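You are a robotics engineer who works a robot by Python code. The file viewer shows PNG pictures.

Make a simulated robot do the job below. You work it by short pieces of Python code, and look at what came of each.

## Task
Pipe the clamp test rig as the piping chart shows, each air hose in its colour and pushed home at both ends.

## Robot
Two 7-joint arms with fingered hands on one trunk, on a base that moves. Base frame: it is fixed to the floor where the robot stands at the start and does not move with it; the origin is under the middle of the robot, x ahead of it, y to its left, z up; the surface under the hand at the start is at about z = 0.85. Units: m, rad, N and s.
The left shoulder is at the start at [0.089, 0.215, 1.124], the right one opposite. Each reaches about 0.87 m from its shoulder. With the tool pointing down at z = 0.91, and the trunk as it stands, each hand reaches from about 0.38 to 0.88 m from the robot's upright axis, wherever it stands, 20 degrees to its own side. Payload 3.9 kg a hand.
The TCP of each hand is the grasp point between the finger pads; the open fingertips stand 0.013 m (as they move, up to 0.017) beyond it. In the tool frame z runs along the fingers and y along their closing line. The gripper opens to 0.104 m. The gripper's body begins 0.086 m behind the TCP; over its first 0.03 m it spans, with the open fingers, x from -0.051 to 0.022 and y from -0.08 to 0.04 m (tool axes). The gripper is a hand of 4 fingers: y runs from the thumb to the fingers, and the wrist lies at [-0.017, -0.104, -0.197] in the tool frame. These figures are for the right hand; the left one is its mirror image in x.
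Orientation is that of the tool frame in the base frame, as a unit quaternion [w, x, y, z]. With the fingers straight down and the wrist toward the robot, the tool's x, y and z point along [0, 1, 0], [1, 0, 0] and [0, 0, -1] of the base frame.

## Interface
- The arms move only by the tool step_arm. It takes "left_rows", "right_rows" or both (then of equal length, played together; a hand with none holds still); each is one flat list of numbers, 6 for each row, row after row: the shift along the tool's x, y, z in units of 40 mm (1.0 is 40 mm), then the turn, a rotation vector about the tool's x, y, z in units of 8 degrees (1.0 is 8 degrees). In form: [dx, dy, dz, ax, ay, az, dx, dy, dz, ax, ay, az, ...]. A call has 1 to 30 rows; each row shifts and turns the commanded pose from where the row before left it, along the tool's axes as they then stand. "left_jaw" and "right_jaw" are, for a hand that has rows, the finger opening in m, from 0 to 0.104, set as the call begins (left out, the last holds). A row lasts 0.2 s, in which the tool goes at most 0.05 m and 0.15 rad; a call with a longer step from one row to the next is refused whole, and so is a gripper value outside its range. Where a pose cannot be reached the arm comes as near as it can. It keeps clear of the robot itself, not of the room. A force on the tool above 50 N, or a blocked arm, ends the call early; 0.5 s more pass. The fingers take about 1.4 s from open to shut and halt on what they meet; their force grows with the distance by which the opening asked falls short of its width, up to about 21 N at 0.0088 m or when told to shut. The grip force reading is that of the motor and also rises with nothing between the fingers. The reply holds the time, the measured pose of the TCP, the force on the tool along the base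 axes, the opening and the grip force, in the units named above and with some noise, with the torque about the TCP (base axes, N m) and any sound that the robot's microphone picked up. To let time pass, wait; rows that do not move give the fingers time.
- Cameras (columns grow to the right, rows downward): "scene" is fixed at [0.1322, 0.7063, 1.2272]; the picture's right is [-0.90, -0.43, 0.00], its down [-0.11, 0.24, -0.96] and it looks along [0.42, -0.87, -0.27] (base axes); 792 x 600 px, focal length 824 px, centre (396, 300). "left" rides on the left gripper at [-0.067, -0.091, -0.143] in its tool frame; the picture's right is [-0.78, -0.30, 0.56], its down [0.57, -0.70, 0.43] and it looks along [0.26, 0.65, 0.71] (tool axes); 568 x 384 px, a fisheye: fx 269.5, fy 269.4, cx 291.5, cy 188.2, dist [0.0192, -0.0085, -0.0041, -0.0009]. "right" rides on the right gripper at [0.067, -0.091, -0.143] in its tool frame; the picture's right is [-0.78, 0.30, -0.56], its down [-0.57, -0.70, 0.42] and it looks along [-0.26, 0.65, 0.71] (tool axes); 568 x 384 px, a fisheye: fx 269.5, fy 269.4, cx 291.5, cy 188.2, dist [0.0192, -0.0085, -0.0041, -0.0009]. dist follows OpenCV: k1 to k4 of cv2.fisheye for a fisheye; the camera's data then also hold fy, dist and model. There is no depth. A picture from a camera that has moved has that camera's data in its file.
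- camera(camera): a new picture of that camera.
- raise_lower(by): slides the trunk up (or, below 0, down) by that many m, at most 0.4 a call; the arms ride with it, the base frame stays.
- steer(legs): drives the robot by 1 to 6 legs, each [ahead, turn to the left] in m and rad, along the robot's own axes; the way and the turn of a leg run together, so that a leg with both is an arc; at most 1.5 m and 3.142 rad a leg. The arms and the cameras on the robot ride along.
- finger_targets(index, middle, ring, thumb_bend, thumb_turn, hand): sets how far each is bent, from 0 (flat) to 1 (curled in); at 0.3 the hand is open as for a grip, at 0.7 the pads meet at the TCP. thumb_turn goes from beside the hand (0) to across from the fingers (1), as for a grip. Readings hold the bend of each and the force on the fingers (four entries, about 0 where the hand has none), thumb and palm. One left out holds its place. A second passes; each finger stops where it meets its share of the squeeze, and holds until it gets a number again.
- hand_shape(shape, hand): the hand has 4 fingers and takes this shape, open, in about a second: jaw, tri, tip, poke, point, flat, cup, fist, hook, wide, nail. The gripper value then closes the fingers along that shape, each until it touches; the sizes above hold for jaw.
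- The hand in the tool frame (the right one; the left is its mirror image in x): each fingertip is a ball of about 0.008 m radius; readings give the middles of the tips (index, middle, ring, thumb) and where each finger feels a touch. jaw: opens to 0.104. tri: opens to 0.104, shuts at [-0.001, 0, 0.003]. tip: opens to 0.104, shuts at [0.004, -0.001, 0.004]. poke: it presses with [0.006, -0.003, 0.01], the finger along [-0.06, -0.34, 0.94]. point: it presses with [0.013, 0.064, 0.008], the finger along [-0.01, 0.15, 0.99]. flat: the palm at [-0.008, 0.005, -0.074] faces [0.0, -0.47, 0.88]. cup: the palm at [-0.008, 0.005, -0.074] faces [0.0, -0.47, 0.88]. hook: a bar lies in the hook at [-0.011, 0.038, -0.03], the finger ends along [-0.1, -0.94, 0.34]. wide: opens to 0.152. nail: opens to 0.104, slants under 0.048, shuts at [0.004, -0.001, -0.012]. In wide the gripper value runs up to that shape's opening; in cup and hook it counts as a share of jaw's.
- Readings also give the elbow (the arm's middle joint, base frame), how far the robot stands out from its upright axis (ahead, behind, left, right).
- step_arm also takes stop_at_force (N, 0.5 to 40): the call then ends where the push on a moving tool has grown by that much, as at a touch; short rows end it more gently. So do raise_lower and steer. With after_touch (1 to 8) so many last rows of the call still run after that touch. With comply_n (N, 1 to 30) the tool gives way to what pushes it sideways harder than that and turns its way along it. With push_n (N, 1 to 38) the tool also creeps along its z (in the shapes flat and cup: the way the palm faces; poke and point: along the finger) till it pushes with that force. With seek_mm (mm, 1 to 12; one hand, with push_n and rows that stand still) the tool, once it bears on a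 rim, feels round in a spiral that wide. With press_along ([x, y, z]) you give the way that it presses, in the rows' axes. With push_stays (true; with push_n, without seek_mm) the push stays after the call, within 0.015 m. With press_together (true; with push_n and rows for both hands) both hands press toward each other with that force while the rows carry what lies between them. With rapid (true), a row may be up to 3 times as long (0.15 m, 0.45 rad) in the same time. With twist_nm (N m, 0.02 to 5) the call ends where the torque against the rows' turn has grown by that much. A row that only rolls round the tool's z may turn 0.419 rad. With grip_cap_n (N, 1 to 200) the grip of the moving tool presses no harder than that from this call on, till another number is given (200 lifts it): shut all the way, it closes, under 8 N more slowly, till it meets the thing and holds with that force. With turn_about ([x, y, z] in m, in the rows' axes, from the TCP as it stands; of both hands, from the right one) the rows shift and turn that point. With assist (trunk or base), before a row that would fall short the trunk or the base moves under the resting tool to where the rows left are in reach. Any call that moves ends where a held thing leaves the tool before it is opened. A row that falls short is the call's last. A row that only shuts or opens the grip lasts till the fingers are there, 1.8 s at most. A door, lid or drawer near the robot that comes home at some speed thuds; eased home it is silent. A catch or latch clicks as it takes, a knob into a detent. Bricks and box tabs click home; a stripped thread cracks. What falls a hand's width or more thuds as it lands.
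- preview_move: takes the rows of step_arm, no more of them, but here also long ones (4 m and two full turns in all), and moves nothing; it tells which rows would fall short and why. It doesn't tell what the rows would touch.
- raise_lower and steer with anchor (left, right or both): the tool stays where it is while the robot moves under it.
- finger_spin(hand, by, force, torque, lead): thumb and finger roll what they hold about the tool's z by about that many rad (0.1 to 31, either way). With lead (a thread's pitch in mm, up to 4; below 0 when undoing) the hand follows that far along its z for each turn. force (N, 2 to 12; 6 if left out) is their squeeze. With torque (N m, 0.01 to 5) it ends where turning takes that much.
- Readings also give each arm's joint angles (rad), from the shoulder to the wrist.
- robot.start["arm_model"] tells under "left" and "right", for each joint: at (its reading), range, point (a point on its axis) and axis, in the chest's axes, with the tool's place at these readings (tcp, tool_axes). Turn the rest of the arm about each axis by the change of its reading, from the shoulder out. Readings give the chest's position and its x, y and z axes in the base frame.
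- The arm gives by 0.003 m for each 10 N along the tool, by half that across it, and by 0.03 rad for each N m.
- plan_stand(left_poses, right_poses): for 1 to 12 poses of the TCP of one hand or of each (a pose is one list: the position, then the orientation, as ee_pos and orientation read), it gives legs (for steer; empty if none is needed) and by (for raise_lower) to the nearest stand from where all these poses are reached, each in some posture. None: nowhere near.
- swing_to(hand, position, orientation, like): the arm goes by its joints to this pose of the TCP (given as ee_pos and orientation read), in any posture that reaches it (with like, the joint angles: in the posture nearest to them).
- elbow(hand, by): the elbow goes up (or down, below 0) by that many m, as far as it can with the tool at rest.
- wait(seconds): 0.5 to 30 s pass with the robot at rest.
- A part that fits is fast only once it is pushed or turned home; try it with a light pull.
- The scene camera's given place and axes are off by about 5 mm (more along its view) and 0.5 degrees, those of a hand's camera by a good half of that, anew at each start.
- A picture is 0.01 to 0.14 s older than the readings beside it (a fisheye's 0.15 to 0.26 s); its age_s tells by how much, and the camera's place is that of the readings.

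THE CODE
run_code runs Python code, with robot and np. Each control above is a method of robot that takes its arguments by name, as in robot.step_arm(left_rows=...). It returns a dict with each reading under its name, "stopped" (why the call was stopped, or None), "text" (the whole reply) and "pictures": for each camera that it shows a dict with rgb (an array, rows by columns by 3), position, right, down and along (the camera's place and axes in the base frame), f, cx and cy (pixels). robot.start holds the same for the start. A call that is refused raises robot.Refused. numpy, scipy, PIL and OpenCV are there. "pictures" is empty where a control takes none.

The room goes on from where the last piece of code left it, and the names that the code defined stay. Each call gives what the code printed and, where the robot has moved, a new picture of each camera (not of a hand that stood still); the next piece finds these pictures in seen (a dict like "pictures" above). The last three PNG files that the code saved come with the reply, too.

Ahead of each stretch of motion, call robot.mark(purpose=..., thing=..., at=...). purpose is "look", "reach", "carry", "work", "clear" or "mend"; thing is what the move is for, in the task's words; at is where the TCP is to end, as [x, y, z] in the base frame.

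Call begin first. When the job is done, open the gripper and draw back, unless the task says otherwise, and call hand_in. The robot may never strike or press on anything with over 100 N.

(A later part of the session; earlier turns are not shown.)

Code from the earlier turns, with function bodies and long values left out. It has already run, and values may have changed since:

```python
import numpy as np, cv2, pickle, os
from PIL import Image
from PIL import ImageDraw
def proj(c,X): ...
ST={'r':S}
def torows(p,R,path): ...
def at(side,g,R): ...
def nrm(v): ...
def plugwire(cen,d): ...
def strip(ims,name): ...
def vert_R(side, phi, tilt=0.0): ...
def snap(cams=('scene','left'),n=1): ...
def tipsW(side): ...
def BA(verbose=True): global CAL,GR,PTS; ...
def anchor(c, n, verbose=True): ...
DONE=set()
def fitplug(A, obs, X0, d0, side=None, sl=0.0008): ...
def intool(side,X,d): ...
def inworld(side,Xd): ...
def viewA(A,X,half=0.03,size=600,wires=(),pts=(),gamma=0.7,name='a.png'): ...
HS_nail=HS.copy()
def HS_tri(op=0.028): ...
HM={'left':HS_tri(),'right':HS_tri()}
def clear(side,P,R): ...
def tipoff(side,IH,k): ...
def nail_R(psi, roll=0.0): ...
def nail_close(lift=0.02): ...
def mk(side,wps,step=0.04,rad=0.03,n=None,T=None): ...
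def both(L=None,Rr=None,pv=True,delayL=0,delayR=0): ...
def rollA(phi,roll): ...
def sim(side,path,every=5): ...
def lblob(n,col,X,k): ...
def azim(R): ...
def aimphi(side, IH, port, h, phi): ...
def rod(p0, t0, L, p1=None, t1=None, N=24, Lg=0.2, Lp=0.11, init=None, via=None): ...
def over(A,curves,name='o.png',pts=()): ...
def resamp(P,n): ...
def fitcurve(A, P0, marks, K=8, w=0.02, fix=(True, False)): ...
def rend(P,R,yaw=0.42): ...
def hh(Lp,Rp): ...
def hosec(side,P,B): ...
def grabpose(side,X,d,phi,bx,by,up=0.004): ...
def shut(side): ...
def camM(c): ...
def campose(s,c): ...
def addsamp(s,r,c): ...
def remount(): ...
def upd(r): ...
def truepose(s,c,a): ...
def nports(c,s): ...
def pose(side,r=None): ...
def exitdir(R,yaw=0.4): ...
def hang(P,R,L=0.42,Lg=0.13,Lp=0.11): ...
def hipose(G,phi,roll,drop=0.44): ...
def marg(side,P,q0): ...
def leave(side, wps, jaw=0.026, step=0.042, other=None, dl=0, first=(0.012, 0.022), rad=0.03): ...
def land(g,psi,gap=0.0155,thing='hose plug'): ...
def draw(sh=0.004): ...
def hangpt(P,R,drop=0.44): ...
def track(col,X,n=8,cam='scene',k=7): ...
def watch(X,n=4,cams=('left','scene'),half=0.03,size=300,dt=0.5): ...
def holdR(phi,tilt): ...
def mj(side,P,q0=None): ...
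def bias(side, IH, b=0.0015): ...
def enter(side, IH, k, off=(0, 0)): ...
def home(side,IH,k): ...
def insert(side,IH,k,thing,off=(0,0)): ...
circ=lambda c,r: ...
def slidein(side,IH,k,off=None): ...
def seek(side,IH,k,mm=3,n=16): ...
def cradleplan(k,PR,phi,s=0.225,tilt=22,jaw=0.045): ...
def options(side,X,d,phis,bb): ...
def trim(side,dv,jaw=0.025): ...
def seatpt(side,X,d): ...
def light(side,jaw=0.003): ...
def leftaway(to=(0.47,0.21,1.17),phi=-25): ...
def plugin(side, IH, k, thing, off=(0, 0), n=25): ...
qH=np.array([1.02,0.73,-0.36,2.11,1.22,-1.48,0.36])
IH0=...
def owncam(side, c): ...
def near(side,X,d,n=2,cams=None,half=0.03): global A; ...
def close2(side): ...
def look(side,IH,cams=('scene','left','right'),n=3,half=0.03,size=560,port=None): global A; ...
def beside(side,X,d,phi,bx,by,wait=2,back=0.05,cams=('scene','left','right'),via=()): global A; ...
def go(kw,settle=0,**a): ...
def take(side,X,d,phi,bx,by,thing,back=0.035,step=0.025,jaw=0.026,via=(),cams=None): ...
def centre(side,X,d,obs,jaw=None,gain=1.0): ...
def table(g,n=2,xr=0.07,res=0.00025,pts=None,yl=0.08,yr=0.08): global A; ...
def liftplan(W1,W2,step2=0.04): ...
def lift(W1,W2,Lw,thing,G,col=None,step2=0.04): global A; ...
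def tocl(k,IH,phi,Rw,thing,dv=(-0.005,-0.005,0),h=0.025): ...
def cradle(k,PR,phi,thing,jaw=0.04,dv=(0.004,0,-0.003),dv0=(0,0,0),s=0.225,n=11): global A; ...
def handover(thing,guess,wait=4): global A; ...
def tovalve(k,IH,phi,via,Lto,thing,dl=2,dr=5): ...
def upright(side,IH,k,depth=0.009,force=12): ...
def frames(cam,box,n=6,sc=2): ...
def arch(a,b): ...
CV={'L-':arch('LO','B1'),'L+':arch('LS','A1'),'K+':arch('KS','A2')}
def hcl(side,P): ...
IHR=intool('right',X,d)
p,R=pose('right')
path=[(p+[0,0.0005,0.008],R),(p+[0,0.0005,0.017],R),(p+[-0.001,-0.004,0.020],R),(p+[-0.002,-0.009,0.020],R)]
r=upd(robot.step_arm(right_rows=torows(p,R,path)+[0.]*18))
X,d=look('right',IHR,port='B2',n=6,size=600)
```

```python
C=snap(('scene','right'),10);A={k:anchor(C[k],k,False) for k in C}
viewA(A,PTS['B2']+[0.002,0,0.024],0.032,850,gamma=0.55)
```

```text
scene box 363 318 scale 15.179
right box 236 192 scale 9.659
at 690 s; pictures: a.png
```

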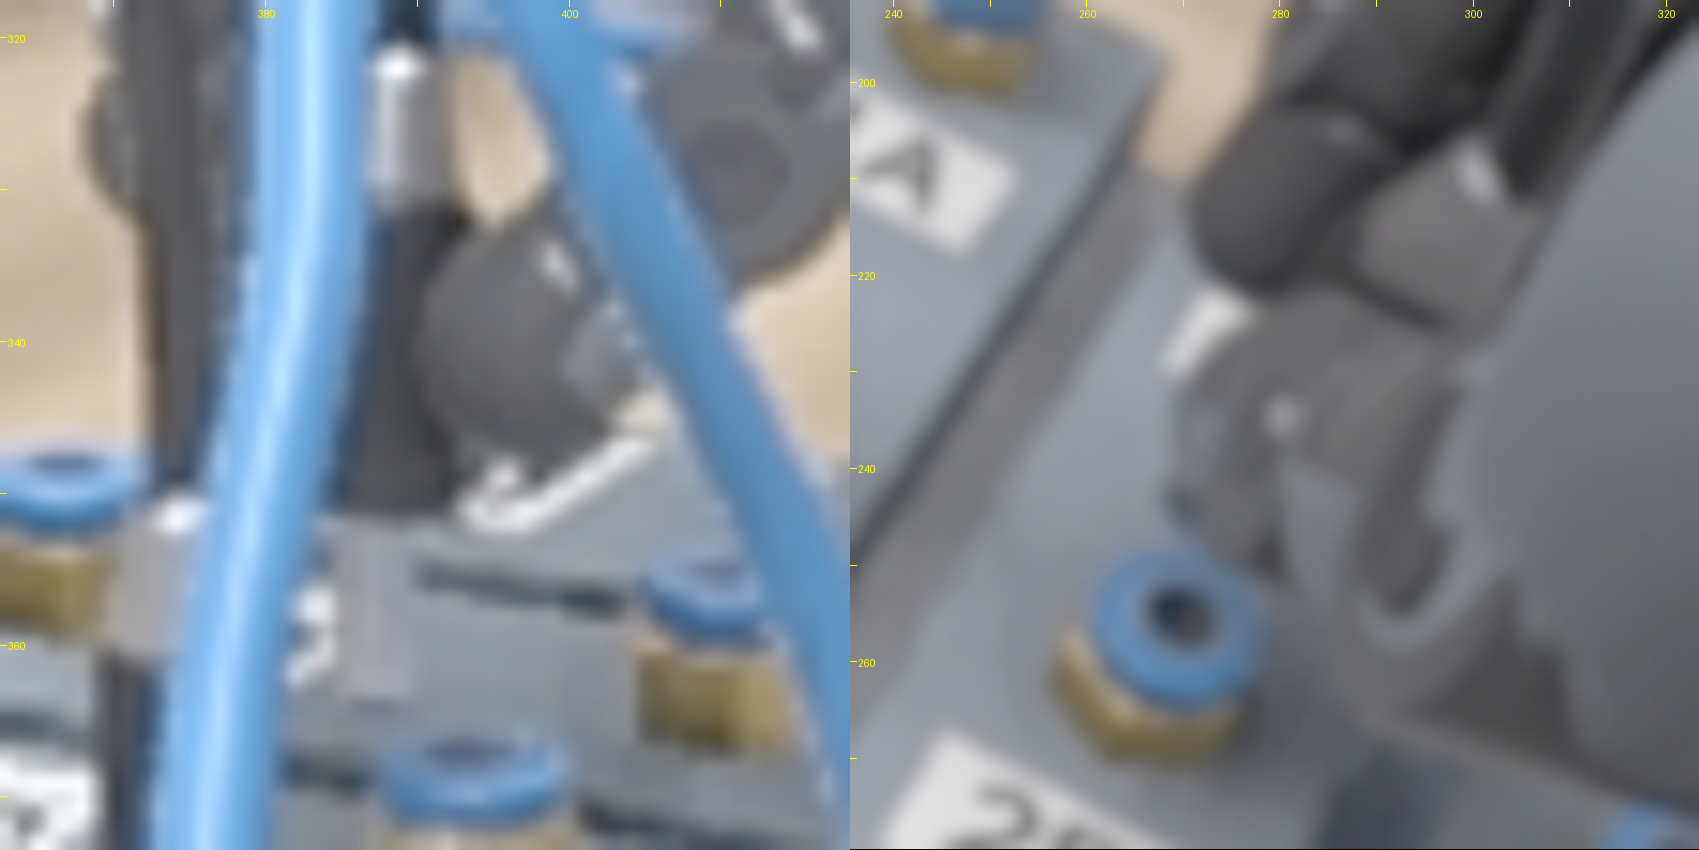

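```python
r=upd(robot.wait(seconds=0.5));print(r['t'],r['right_force'],r['right_finger forces'],r['right_fingertips'],r['right_opening'])
X,d=fitplug(A,[('scene','tip',(387.2,363.5),.5),('scene','front',(387.3,351.3),.5),('scene','rear',(388.5,331.3),.6),('scene','top',(389,321.5),.6),('right','rear',(294.3,219.5),.7),('right','top',(302.3,209.3),.7)],X,nrm([-0.1,0.3,-0.95]))
print(intool('right',X,d),(X+d*0.025-PTS['B2'])*1000)
C=snap(('scene','right'),3);A={k:anchor(C[k],k,False) for k in C}
viewA(A,PTS['B2']+[0.002,0,0.024],0.032,800,plugwire(X,d),tipsW('right')[[0,1,3]],gamma=0.55)
```

```text
694.0 [0.9, 0.6, -0.1] [24.7, 25.1, 0.0, 0.0, 17.3, 0.1] [[0.0083, 0.0166, 0.0042], [-0.0108, 0.0058, 0.0035], [-0.0304, -0.0043, -0.0639], [0.0018, -0.0014, 0.0001]] 0.0045
res [-0.2 -0.4  0.6  1.2  0.2 -0.9  0.   0.6  0.6 -1.5 -0.4  0.8  0.2  0.3]
centre [ 0.5162 -0.0812  0.9392] dir [-0.024  0.147 -0.989] tip [ 0.5156 -0.0775  0.9145]
(array([-0.0013,  0.01  ,  0.0046]), array([-0.1505, -0.2036,  0.9674])) [6.5544 2.709  4.3668]
scene box 363 318 scale 14.286
right box 236 192 scale 9.091
at 697 s; pictures: scene, a.png
```

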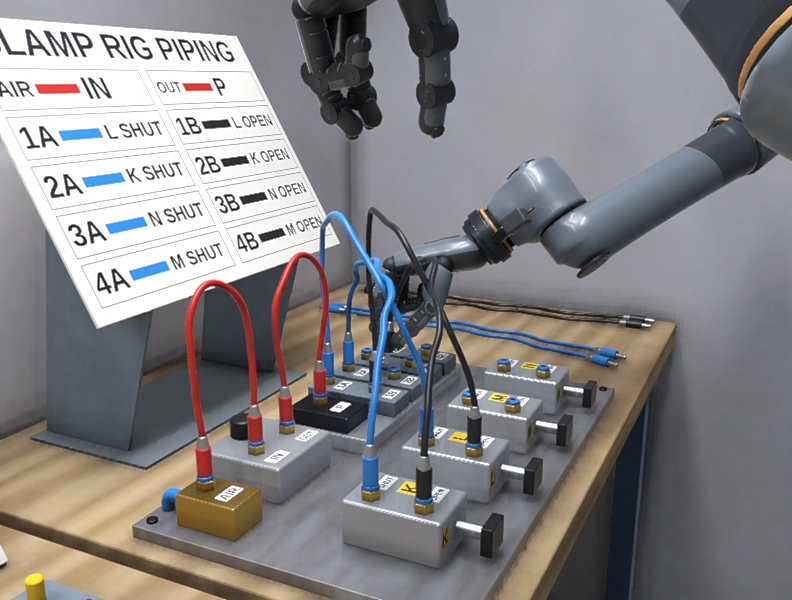

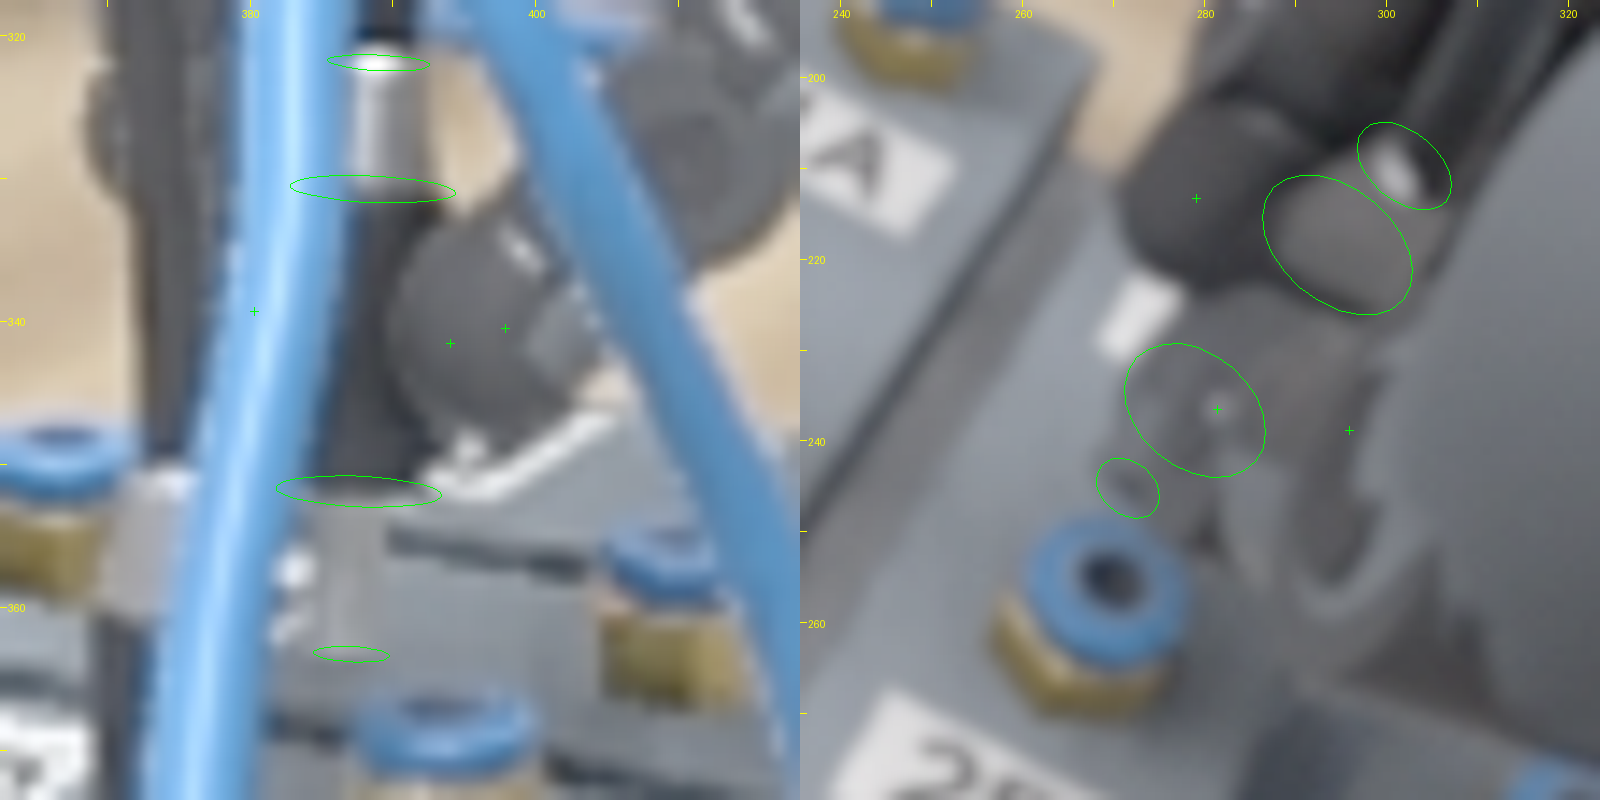

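```python
V1=(pose('right'),A['scene'],{'tip':(387,363.5),'front':(387.3,351.5),'rear':(388.3,331.2),'top':(388.9,321.7)})
IHR=intool('right',X,nrm(d+[0,0.04,0]))
Pg=aimphi('right',IHR,PTS['B2'],0.005,-20)
print({k:v for k,v in clear('right',*aimphi('right',IHR,PTS['B2'],-0.014,-20)).items() if v[0]<0.025},hcl('right',Pg))
r=go(both(None,mk('right',[Pg],n=5)),settle=4);print(r['right_fingertips'])
X,d=look('right',IHR,cams=('scene','right'),port='B2',n=4,size=800)
```

```text
{'blocks': (0.013, 12), 'ports': (0.022, 0)} {'L-': 0.006, 'L+': 0.033, 'K+': 0.019}
rows 5 hand-hand (0.168, 4, 0, 22)
  right {} q [ 0.54  0.45 -1.1   1.41 -0.19 -1.12  1.7 ] elbow [ 0.12 -0.31  1.18]
Traceback (most recent call last):
  File "code230", line 5, in <module>
    r=go(both(None,mk('right',[Pg],n=5)),settle=4);print(r['right_fingertips'])
  File "code164", line 6, in go
    return _go(kw,**a)
  File "code69", line 30, in go
    r=upd(robot.step_arm(**kw,**a))
          ~~~~~~~~~~~~~~^^^^^^^^^^
Refused: row 3 steps farther than a row can; nothing moved
at 700 s; pictures: scene
```

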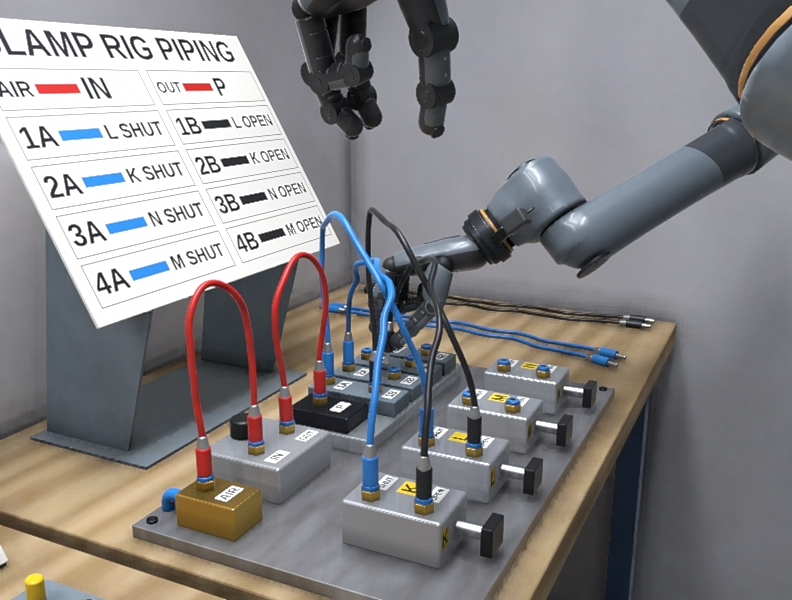

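```python
r=go(both(None,mk('right',[Pg],n=7)),settle=4);print(r['right_fingertips'])
X,d=look('right',IHR,cams=('scene','right'),port='B2',n=4,size=800)
```

```text
rows 7 hand-hand (0.168, 6, 0, 22)
  right {} q [ 0.54  0.46 -1.1   1.42 -0.19 -1.13  1.7 ] elbow [ 0.12 -0.31  1.18]
right t 706.2  [ 0.5009 -0.0767  0.9424] F [-0.7, 0.1, -0.3] ff [24.9, 25.0, 0.1, 0.0, 15.2] 
[[0.0083, 0.0166, 0.0042], [-0.0114, 0.0052, 0.0031], [-0.0304, -0.0043, -0.0639], [0.0018, -0.0014, 0.0001]]
scene {'tip': (392.4, 362.8), 'front': (392.5, 351.8), 'rear': (392.6, 331.3), 'top': (392.7, 322.7)} port [393.4 367.1]
right {'tip': (270.5, 244.5), 'front': (278.5, 236.2), 'rear': (295.2, 218.7), 'top': (303.0, 210.5)} port [267.  248.8]
scene box 366 322 scale 15.385
right box 241 193 scale 10.0
tip off [ 1.7 -0.9  4.6] [[0.0083, 0.0166, 0.0042], [-0.0114, 0.0052, 0.0031], [-0.0304, -0.0043, -0.0639], [0.0018, -0.0014, 0.0001]]
at 706 s; pictures: scene, right, a.png
```

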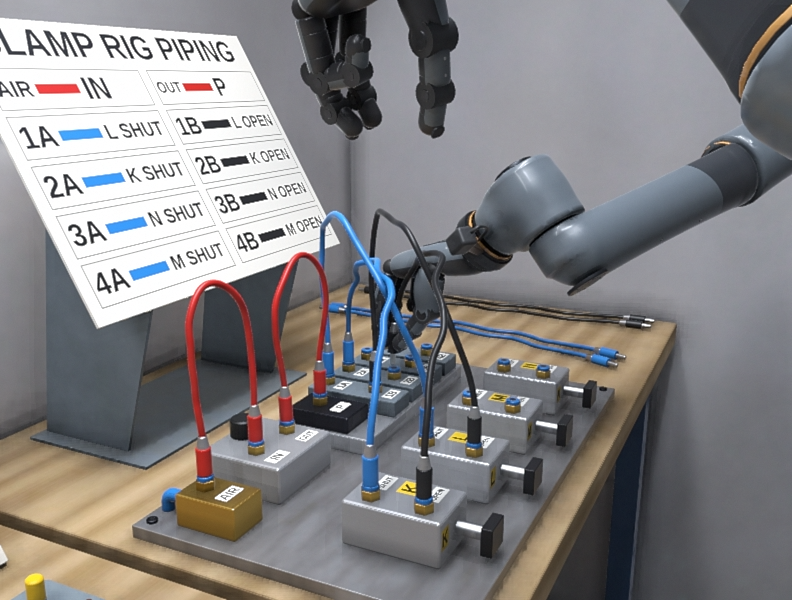

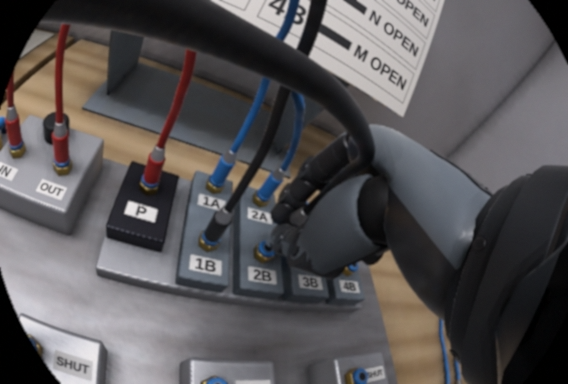

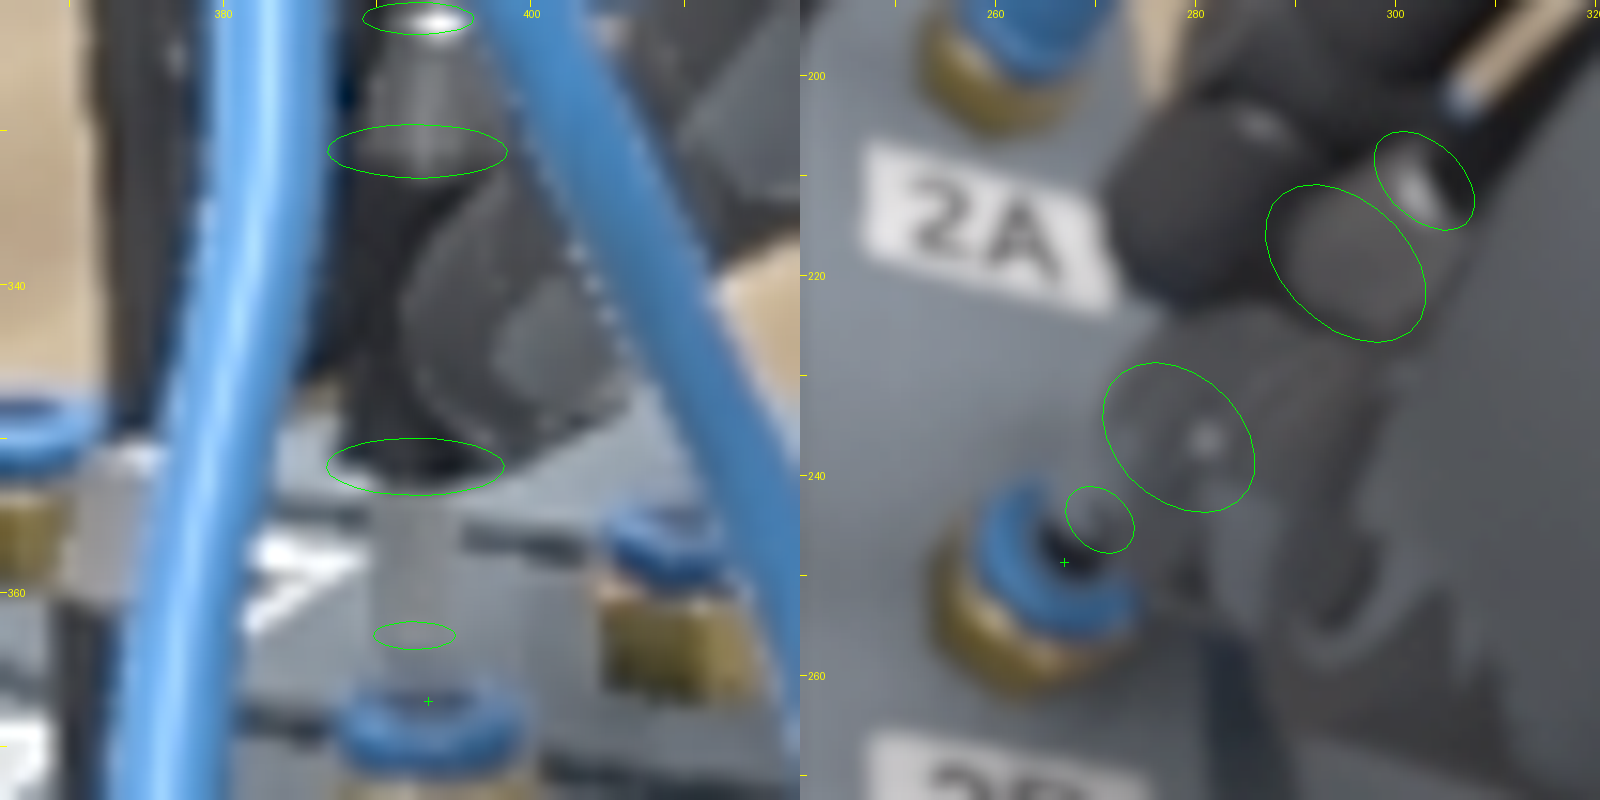

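```python
X,d=fitplug(A,[('scene','tip',(392.2,363.7),.5),('scene','front',(392.7,351.5),.5),('scene','top',(393.8,322.7),.6),('right','rear',(295,218.8),.7),('right','top',(303.7,210),.7),('right','tip',(268,243),.7)],X,d)
print(intool('right',X,d),(X+d*0.025-PTS['B2'])*1000)
C=snap(('right',),6);AA={k:anchor(C[k],k,False) for k in C}
viewA(AA,PTS['B2']+[0.0,0,0.006],0.018,700,[circ(X+d*0.025,0.003),circ(PTS['B2'],0.003)],gamma=0.6)
```

```text
res [-0.6 -1.4 -0.9  0.6 -0.9 -0.8  0.1 -0.  -0.1  1.1 -0.1  1.5 -0.  -0.1]
centre [ 0.51   -0.08    0.9404] dir [ 0.002  0.06  -0.998] tip [ 0.5101 -0.0785  0.9154]
(array([-0.0003,  0.0091,  0.0038]), array([-0.0586, -0.2155,  0.9748])) [1.0598 1.7074 5.3021]
right box 247 222 scale 15.217
at 706 s; pictures: a.png
```

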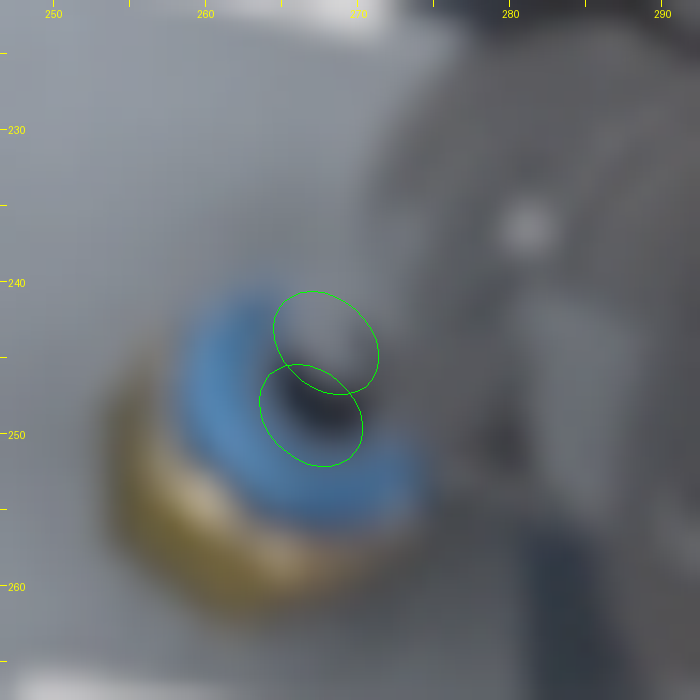

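```python
IHR=intool('right',X,d)
def ease(side,IH,k,off,force=5,depth=0.008):
    p,R=pose(side);e=tipoff(side,IH,k);o=np.r_[off,0]
    path=[(p-o-[0,0,max(0,e[2]-0.003)],R)]+[(p-o-[0,0,e[2]-z],R) for z in (0.001,-0.001,-0.003,-0.0055,-depth)]
    r=upd(robot.step_arm(**{side+'_rows':torows(p,R,path)},stop_at_force=force));e=tipoff(side,IH,k)
    print('ease',r['t'],r['stopped'] and r['stopped'][:50],np.round(e*1000,1),r[side+'_force'],r[side+'_finger forces'],r.get('heard'));return e
robot.mark(purpose='work',thing='second black hose into 2B',at=[float(v) for v in pose('right')[0]-[0.001,0.002,0.02]])
e=ease('right',IHR,'B2',(0.0011,0.002))
X,d=look('right',IHR,cams=('scene','right'),port='B2',n=2,size=600)
```

```text
ease 708.2 stopped in row 6 (right hand): the force on the to [-1.2  0.3 -4.6] [-0.4, -0.4, 0.6] [25.2, 24.9, 0.0, 0.1, 15.6, 0.1] None
scene {'tip': (394.2, 371.3), 'front': (394.6, 360.1), 'rear': (395.3, 339.4), 'top': (395.6, 330.7)} port [393.4 367.1]
right {'tip': (268.4, 244.4), 'front': (277.2, 236.3), 'rear': (295.6, 219.3), 'top': (304.1, 211.3)} port [271.4 240.3]
scene box 368 330 scale 11.538
right box 240 193 scale 7.5
tip off [-1.2  0.3 -4.6] [[0.0083, 0.0166, 0.0042], [-0.0114, 0.0052, 0.0031], [-0.0304, -0.0043, -0.0639], [0.0018, -0.0014, 0.0001]]
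at 708 s; pictures: scene, right, a.png
```

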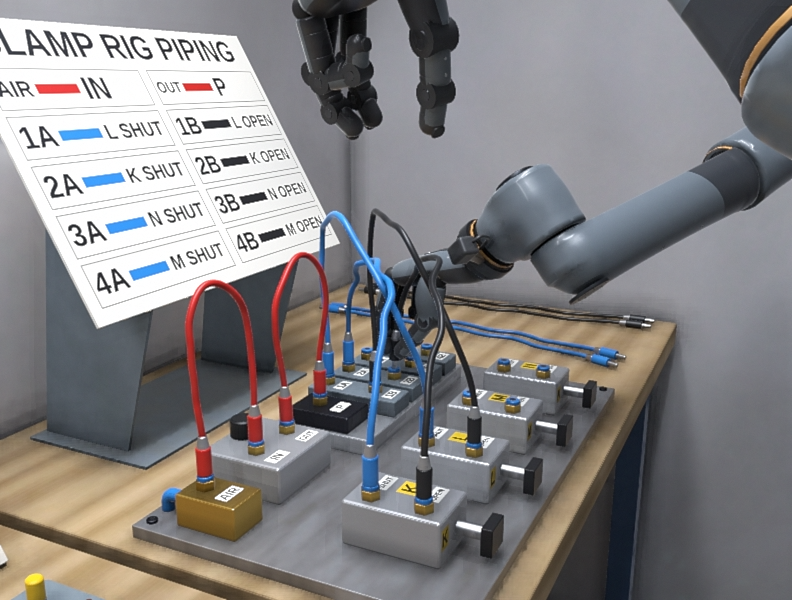

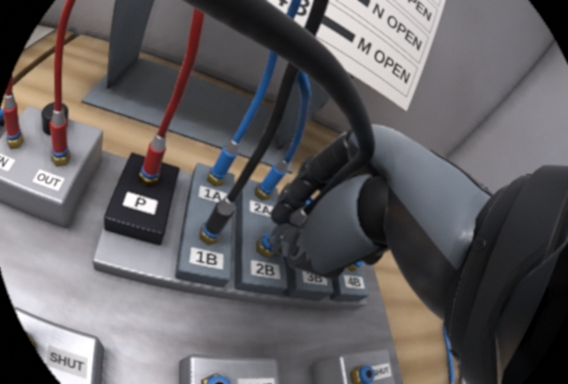

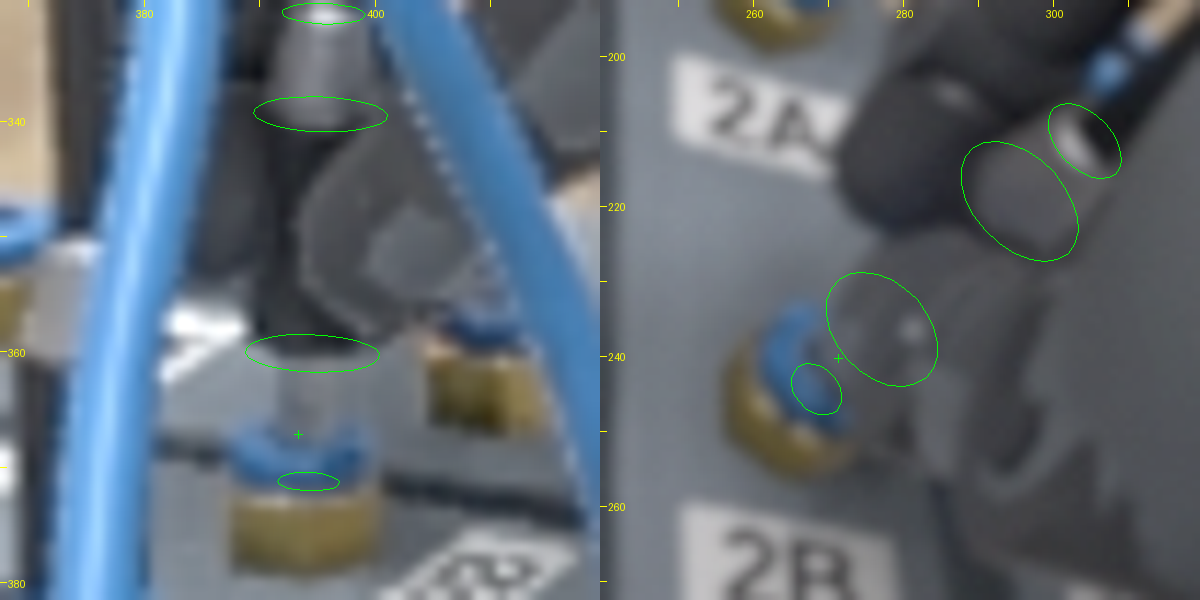

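```python
print(np.round(inworld('right',IHR)[1],3))
e=upright('right',IHR,'B2',depth=0.019,force=28)
X,d=look('right',IHR,cams=('scene','right'),port='B2',n=2,size=600)
```

```text
[ 0.001  0.059 -0.998]
None [ -1.1  -0.9 -14.5] [-2.1, -2.0, 14.8] [26.2, 27.3, 0.1, 0.0, 18.8, 0.0] snap
scene {'tip': (394.5, 379.1), 'front': (394.6, 368.3), 'rear': (394.8, 348.0), 'top': (394.9, 339.5)} port [393.4 367.1]
right {'tip': (267.9, 243.7), 'front': (276.7, 235.5), 'rear': (295.1, 218.3), 'top': (303.6, 210.2)} port [276.5 232.9]
scene box 368 338 scale 11.538
right box 239 192 scale 7.5
tip off [ -1.1  -0.9 -14.5] [[0.0083, 0.0166, 0.0042], [-0.0114, 0.0052, 0.0031], [-0.0304, -0.0043, -0.0639], [0.0018, -0.0014, 0.0001]]
at 710 s; pictures: scene, right, a.png
```

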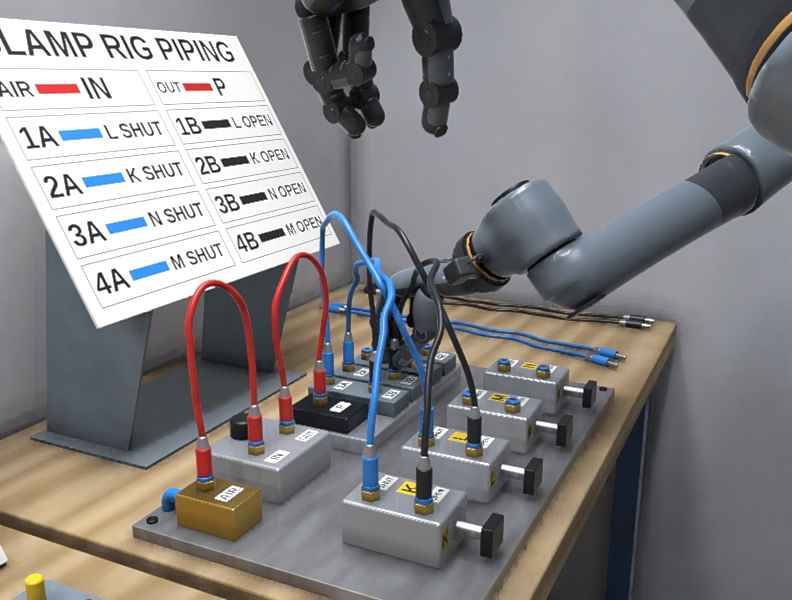

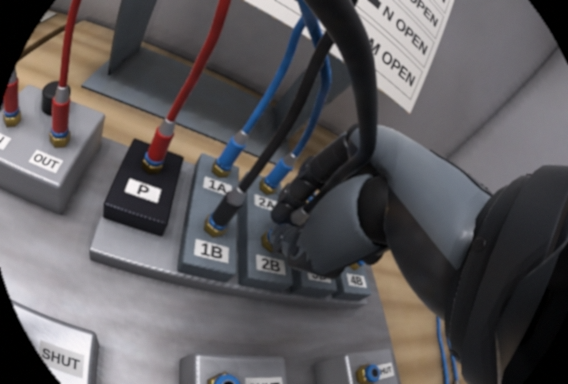

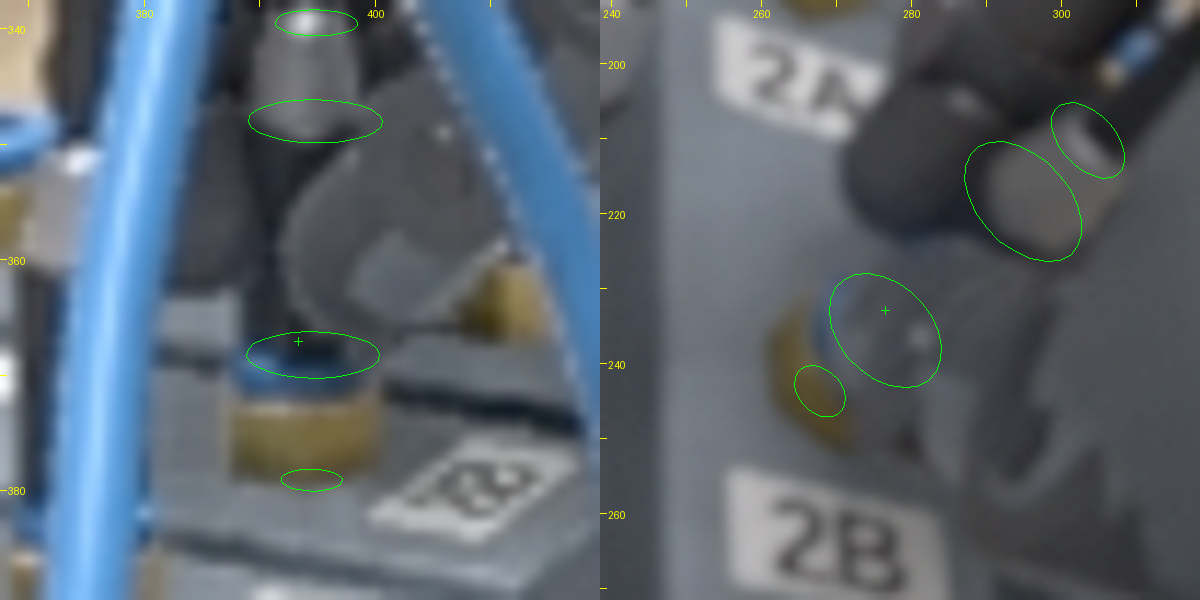

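```python
DONE.add('B2');SKIP={'B2'};p,R=pose('right')
g=np.array([0.333,-0.365,0.857]);psi=np.radians(165)
u=np.array([-np.sin(psi),np.cos(psi),0.])
hov=at('right',g-0.0185*u+[0,0,0.05],nail_R(psi))
kw=leave('right',[(p+[-0.02,-0.06,0.055],R),((0.41,-0.25,0.985),vert_R('right',np.radians(-65))),hov],step=0.036)
assert ST['ok']
robot.mark(purpose='reach',thing='blue hose for 3A to N SHUT',at=[float(v) for v in hov[0]])
r=go(kw,right_jaw=0.026);print(r['stopped'],r.get('heard'),r['right_force'])
r=upd(robot.hand_shape(shape='nail',hand='right'));HM['right']=HS_nail
SKIP=set()
table(g,pts=[g],yl=0.06,yr=0.08)
```

```text
rows 23 hand-hand (0.179, 2, 0, 22)
  right {'blocks': (0.009, 0, 12)} q [ 0.21  0.38 -0.45  1.4   0.06 -1.96  2.48] elbow [ 0.04 -0.32  1.14]
right t 715.3  [ 0.3323 -0.3442  0.8962] F [-0.5, -0.8, 0.4] ff [0.0, 0.0, 0.0, 0.0, 0.0] 
None None [-0.5, -0.8, 0.4]
at 717 s; pictures: scene, right, a.png
```

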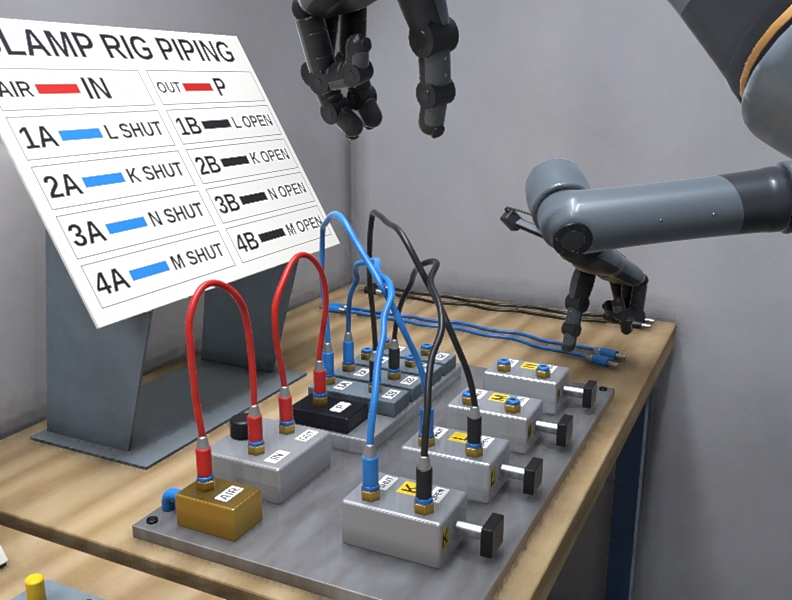

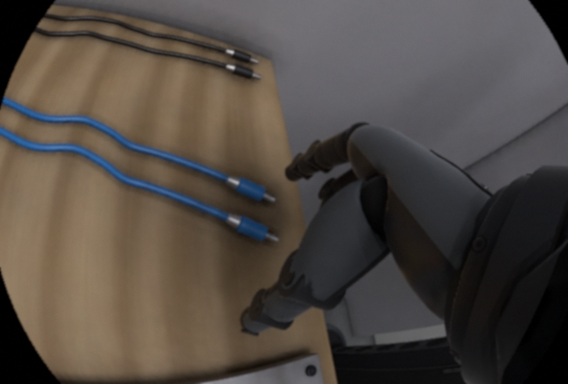

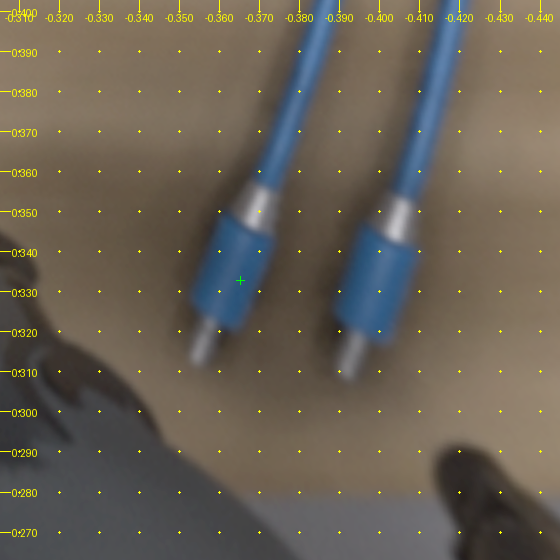

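```python
g=np.array([0.335,-0.3635,0.857]);psi=np.radians(161);print(mj('right',at('right',g,nail_R(psi))))
land(g,psi,gap=0.0152,thing='third blue hose, near plug')
draw(0.006)
table(g,pts=tipsW('right')[[0,3]],xr=0.05,yl=0.08,yr=0.06)
```

```text
(0.18, 6)
land None [[ 0.3264 -0.3772  0.8613]
 [ 0.3581 -0.3171  0.8625]] [0.4, 0.8, 0.5] [0.0, 0.0, 0.0, 0.0, 0.0, 0.1]
draw stopped in row 7 ( 0.0188 [[ 0.3372 -0.3566  0.8574]
 [ 0.3513 -0.3231  0.8588]] [0.9, 0.3, 2.7]
at 722 s; pictures: scene, right, a.png
```

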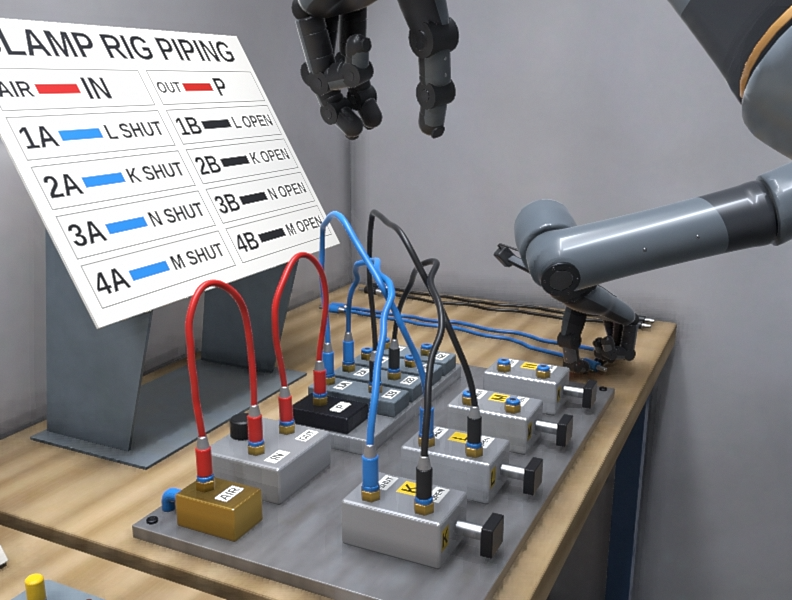

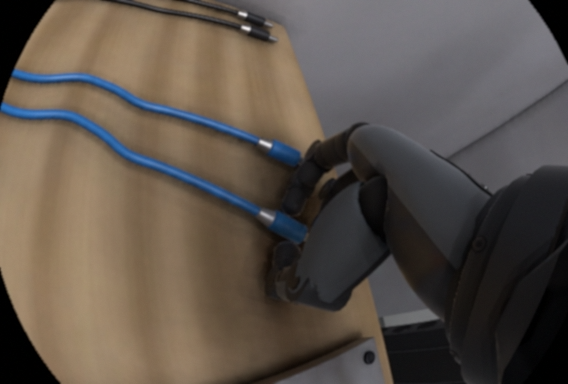

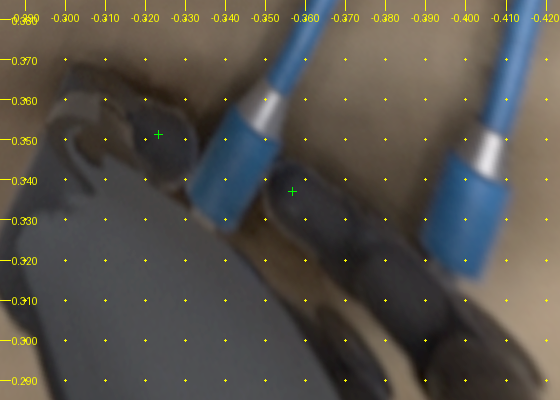

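```python
r=nail_close()
assert r['right_finger forces'][0]>2.5
CV['K-']=rod(PTS['KO']+[0,0,0.033],[0,0,1],0.42,PTS['B2']+[0,0,0.033],[0,0,-1],Lg=0.13,via=(0.19,np.array([0.385,0.055,1.055])))
C=snap(('scene','left'),2);A={k:anchor(C[k],k,False) for k in C}
ims=[]
for n,box,sc in (('scene',(300,180,520,520),3),('left',(320,90,460,330),4.25)):
    im=Image.fromarray(A[n]['rgb']).crop(box);im=im.resize((int(im.width*sc),int(im.height*sc)),Image.BICUBIC);dr=ImageDraw.Draw(im)
    for k,col in (('K-',(0,255,0)),('L-',(255,255,0))):
        for q in (proj(A[n],CV[k])+.5-box[:2])*sc: dr.ellipse([q[0]-2,q[1]-2,q[0]+2,q[1]+2],fill=col)
    for x in range(box[0],box[2],20): dr.text(((x-box[0])*sc,0),str(x),fill=(255,255,0))
    for y in range(box[1],box[3],20): dr.text((0,(y-box[1])*sc),str(y),fill=(255,255,0))
    ims.append(im)
strip(ims,'b.png')
```

```text
shut [3.5, 0.0, 0.1, 0.1, 3.3, 0.1] [-1.0, -0.8, 1.3] [[ 0.3392 -0.3511  0.8563]
 [ 0.3485 -0.3272  0.8589]]
lift None [4.0, 0.0, 0.0, 0.0, 3.9, 0.0] 0.0077 [0.0086, 0.0097, -0.0112] [0.0005, -0.0144, -0.0127]
at 726 s; pictures: scene, right, b.png
```

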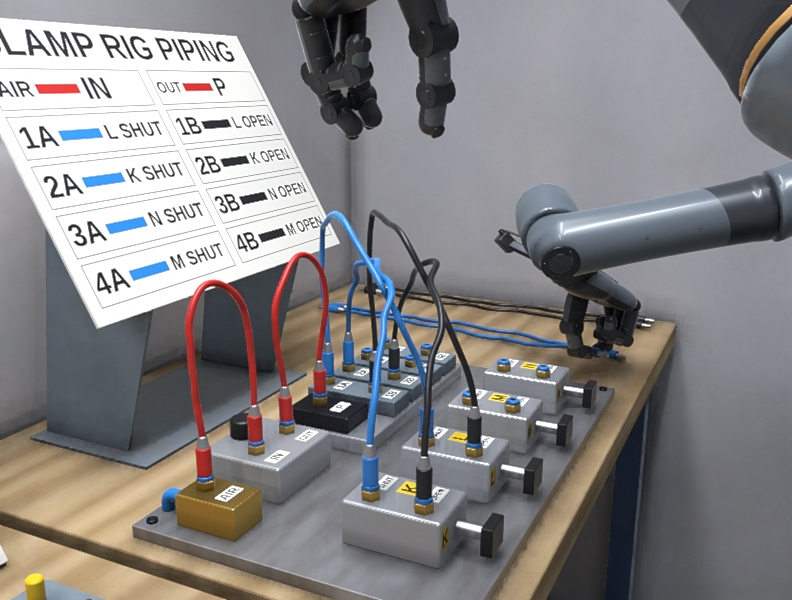

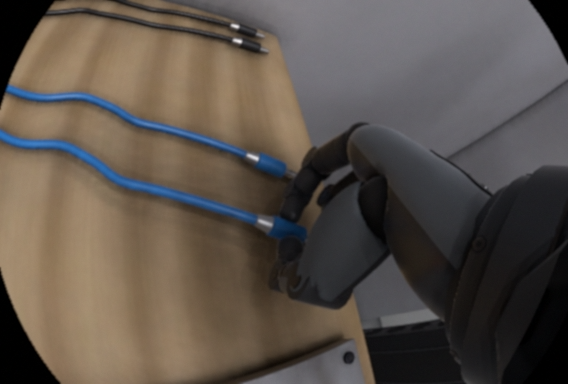

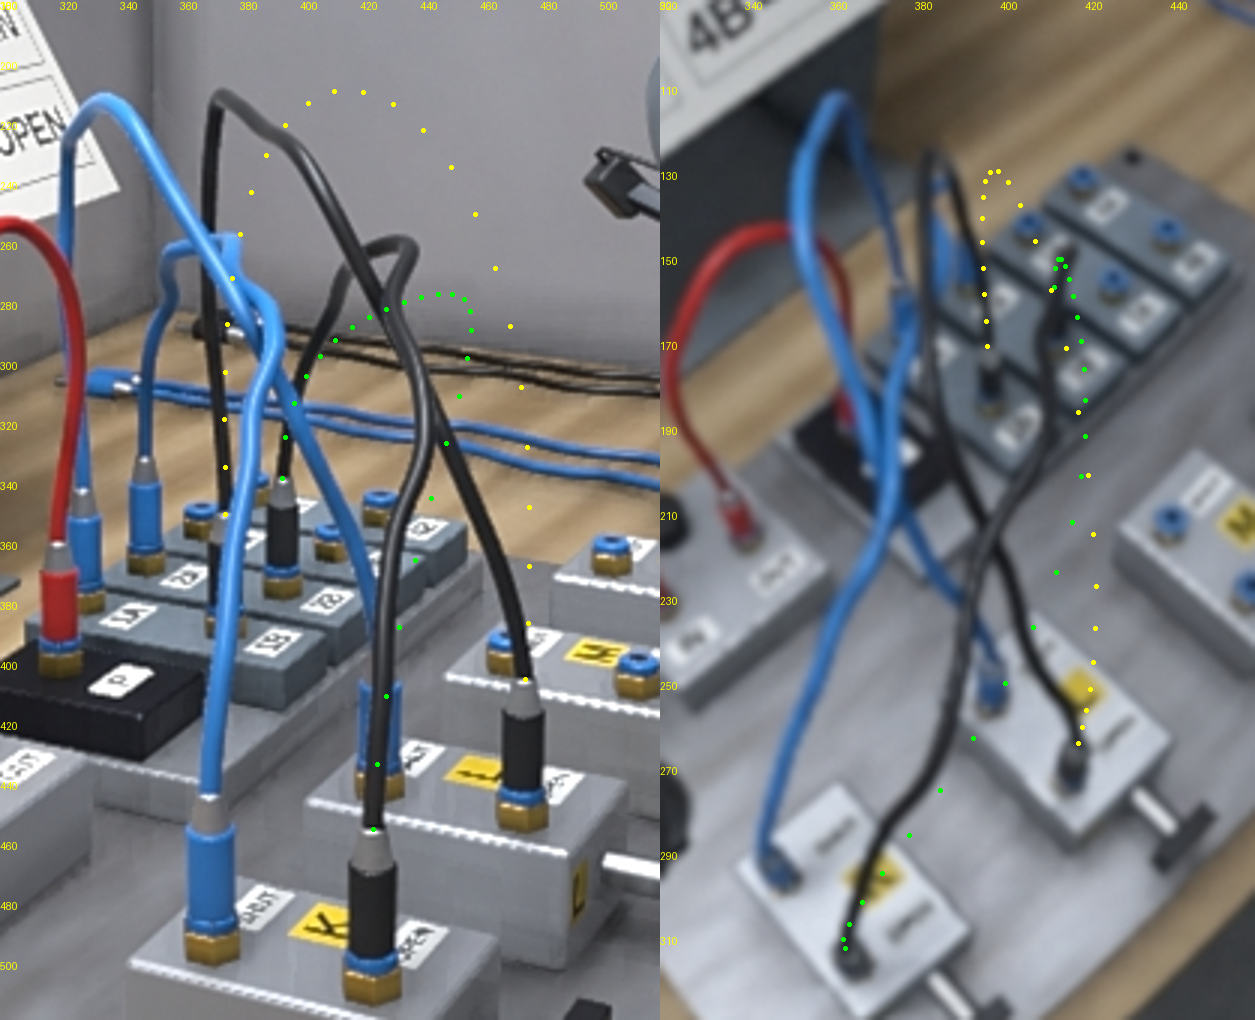

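```python
CV['K-']=fitcurve(A,CV['K-'],{'scene':np.array([(423,430),(427,370),(440,325),(438,300),(428,277),(435,261),(425,258),(410,270),(398,300)]),'left':np.array([(366,295),(384,268),(389,240),(396,215),(409,192),(409,168),(412,150)])},fix=(True,True))[0]
CV['L-']=fitcurve(A,CV['L-'],{'scene':np.array([(470,385),(455,340),(440,305),(420,262),(395,225),(372,210),(367,240),(370,300)]),'left':np.array([(416,258),(404,235),(396,215),(386,185),(381,150),(382,125),(390,135),(394,160)])},fix=(True,True))[0]
print(np.round(CV['K-'][::2],3).tolist());print(np.round(CV['L-'][::2],3).tolist())
SKIP={'NS'};G=np.array([0.385,-0.175,0.99]);PH=hipose(G,52,15)
for phi in (-40,-25,-12,0,12):
    Pg,Rg,ring=grabpose('left',G+[0.008,0.008,0],np.array([0,0,-1.]),phi,21,8);pre=(Pg+0.06*nrm(ring*[1,1,0])+[0,0,0.01],Rg)
    Pi=aimphi('left',IH0['left'],PTS['NS'],-0.014,phi)
    print(phi,mj('left',pre),mj('left',(Pg,Rg)),mj('left',Pi),{k:v for k,v in clear('left',*Pi).items() if v[0]<0.02},hcl('left',pre))
print(mj('right',PH,qH),PH[0])
```

```text
[[0.357, 0.18, 0.947], [0.36, 0.178, 0.983], [0.36, 0.163, 1.015], [0.365, 0.138, 1.04], [0.379, 0.109, 1.057], [0.396, 0.079, 1.065], [0.41, 0.046, 1.067], [0.429, 0.017, 1.061], [0.452, -0.007, 1.047], [0.473, -0.03, 1.029], [0.489, -0.053, 1.006], [0.501, -0.07, 0.977], [0.509, -0.08, 0.944]]
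[[0.357, 0.07, 0.947], [0.366, 0.075, 0.982], [0.377, 0.078, 1.015], [0.393, 0.078, 1.046], [0.413, 0.072, 1.074], [0.438, 0.058, 1.095], [0.464, 0.036, 1.106], [0.488, 0.012, 1.101], [0.505, -0.011, 1.08], [0.513, -0.025, 1.049], [0.515, -0.032, 1.014], [0.513, -0.034, 0.979], [0.509, -0.034, 0.943]]
-40 (0.61, 2) (0.55, 2) (0.5, 2) {'blocks': (0.014, 12), 'ports': (0.014, 12)} {'L-': 0.033, 'L+': 0.032, 'K+': 0.067, 'K-': 0.032}
-25 (0.59, 2) (0.49, 2) (0.42, 2) {'blocks': (0.012, 12), 'ports': (0.006, 12)} {'L-': 0.051, 'L+': 0.057, 'K+': 0.072, 'K-': 0.035}
-12 (0.53, 2) (0.43, 2) (0.36, 2) {'blocks': (0.012, 12), 'ports': (0.001, 12)} {'L-': 0.068, 'L+': 0.069, 'K+': 0.087, 'K-': 0.038}
0 (0.48, 2) (0.37, 2) (0.31, 2) {'blocks': (0.012, 12), 'ports': (-0.001, 12)} {'L-': 0.082, 'L+': 0.079, 'K+': 0.099, 'K-': 0.047}
12 (0.42, 2) (0.3, 2) (0.23, 2) {'blocks': (0.012, 12), 'ports': (0.001, 12)} {'L-': 0.094, 'L+': 0.093, 'K+': 0.111, 'K-': 0.059}
(0.49, 6) [ 0.4763 -0.2083  1.4176]
at 726 s; pictures: none, as the robot has not moved
```

```python
SKIP=set();HM['left']=HS_tri(0.028)
Pg,Rg,ring=grabpose('left',G+[0.008,0.008,0],np.array([0,0,-1.]),-18,21,8);pre=(Pg+0.06*nrm(ring*[1,1,0])+[0,0,0.01],Rg)
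Lw=[((0.385,0.03,1.17),vert_R('left',np.radians(-15),np.radians(17))),((0.385,-0.10,1.09),vert_R('left',np.radians(-17),np.radians(20))),pre]
L_=mk('left',Lw,step=0.028,rad=0.04);sim('left',L_);print([min(hcl('left',a).values()) for a in L_])
W1=[((0.41,-0.35,0.98),rollA(-90,0)),((0.52,-0.38,1.12),rollA(-28,0)),((0.62,-0.405,1.28),rollA(28,10))];W2=[((0.60,-0.385,1.41),rollA(48,15)),PH]
R1=liftplan(W1,W2,0.028);kw=both(L_,R1,delayL=max(0,len(R1)-len(L_)))
```

```text
n 17 margin 0.18 row 0 joint 4 end q [ 0.35  0.23 -0.88  1.66  0.13 -0.88  0.87] elbow [0.07 0.26 1.14]
[0.141, 0.126, 0.107, 0.092, 0.079, 0.068, 0.063, 0.061, 0.063, 0.063, 0.067, 0.075, 0.072, 0.062, 0.048, 0.039, 0.035]
  n 21 margin 0.09 row 2 joint 6 end q [ 0.98  0.98 -0.36  1.08  1.39 -1.2  -0.43] elbow [ 0.17 -0.42  1.36]
  n 40 margin 0.09 row 2 joint 6 end q [ 0.87  1.11 -0.16  1.84  1.65 -1.38 -0.13] elbow [ 0.14 -0.45  1.37]
rows 21 19 elbow y -0.451 wrist y -0.494 wall 0.081
[[0.55, -0.337, 0.857], [0.54, -0.338, 0.885], [0.514, -0.331, 0.942], [0.474, -0.293, 0.98], [0.427, -0.232, 0.987], [0.394, -0.188, 0.989], [0.385, -0.175, 0.99]]
rows 21 hand-hand (0.238, 12, 2, 22)
  left {} q [ 0.35  0.23 -0.88  1.66  0.13 -0.88  0.87] elbow [0.07 0.26 1.14]
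  right {} q [ 0.98  0.98 -0.36  1.08  1.39 -1.2  -0.43] elbow [ 0.17 -0.42  1.36]
at 726 s; pictures: scene
```

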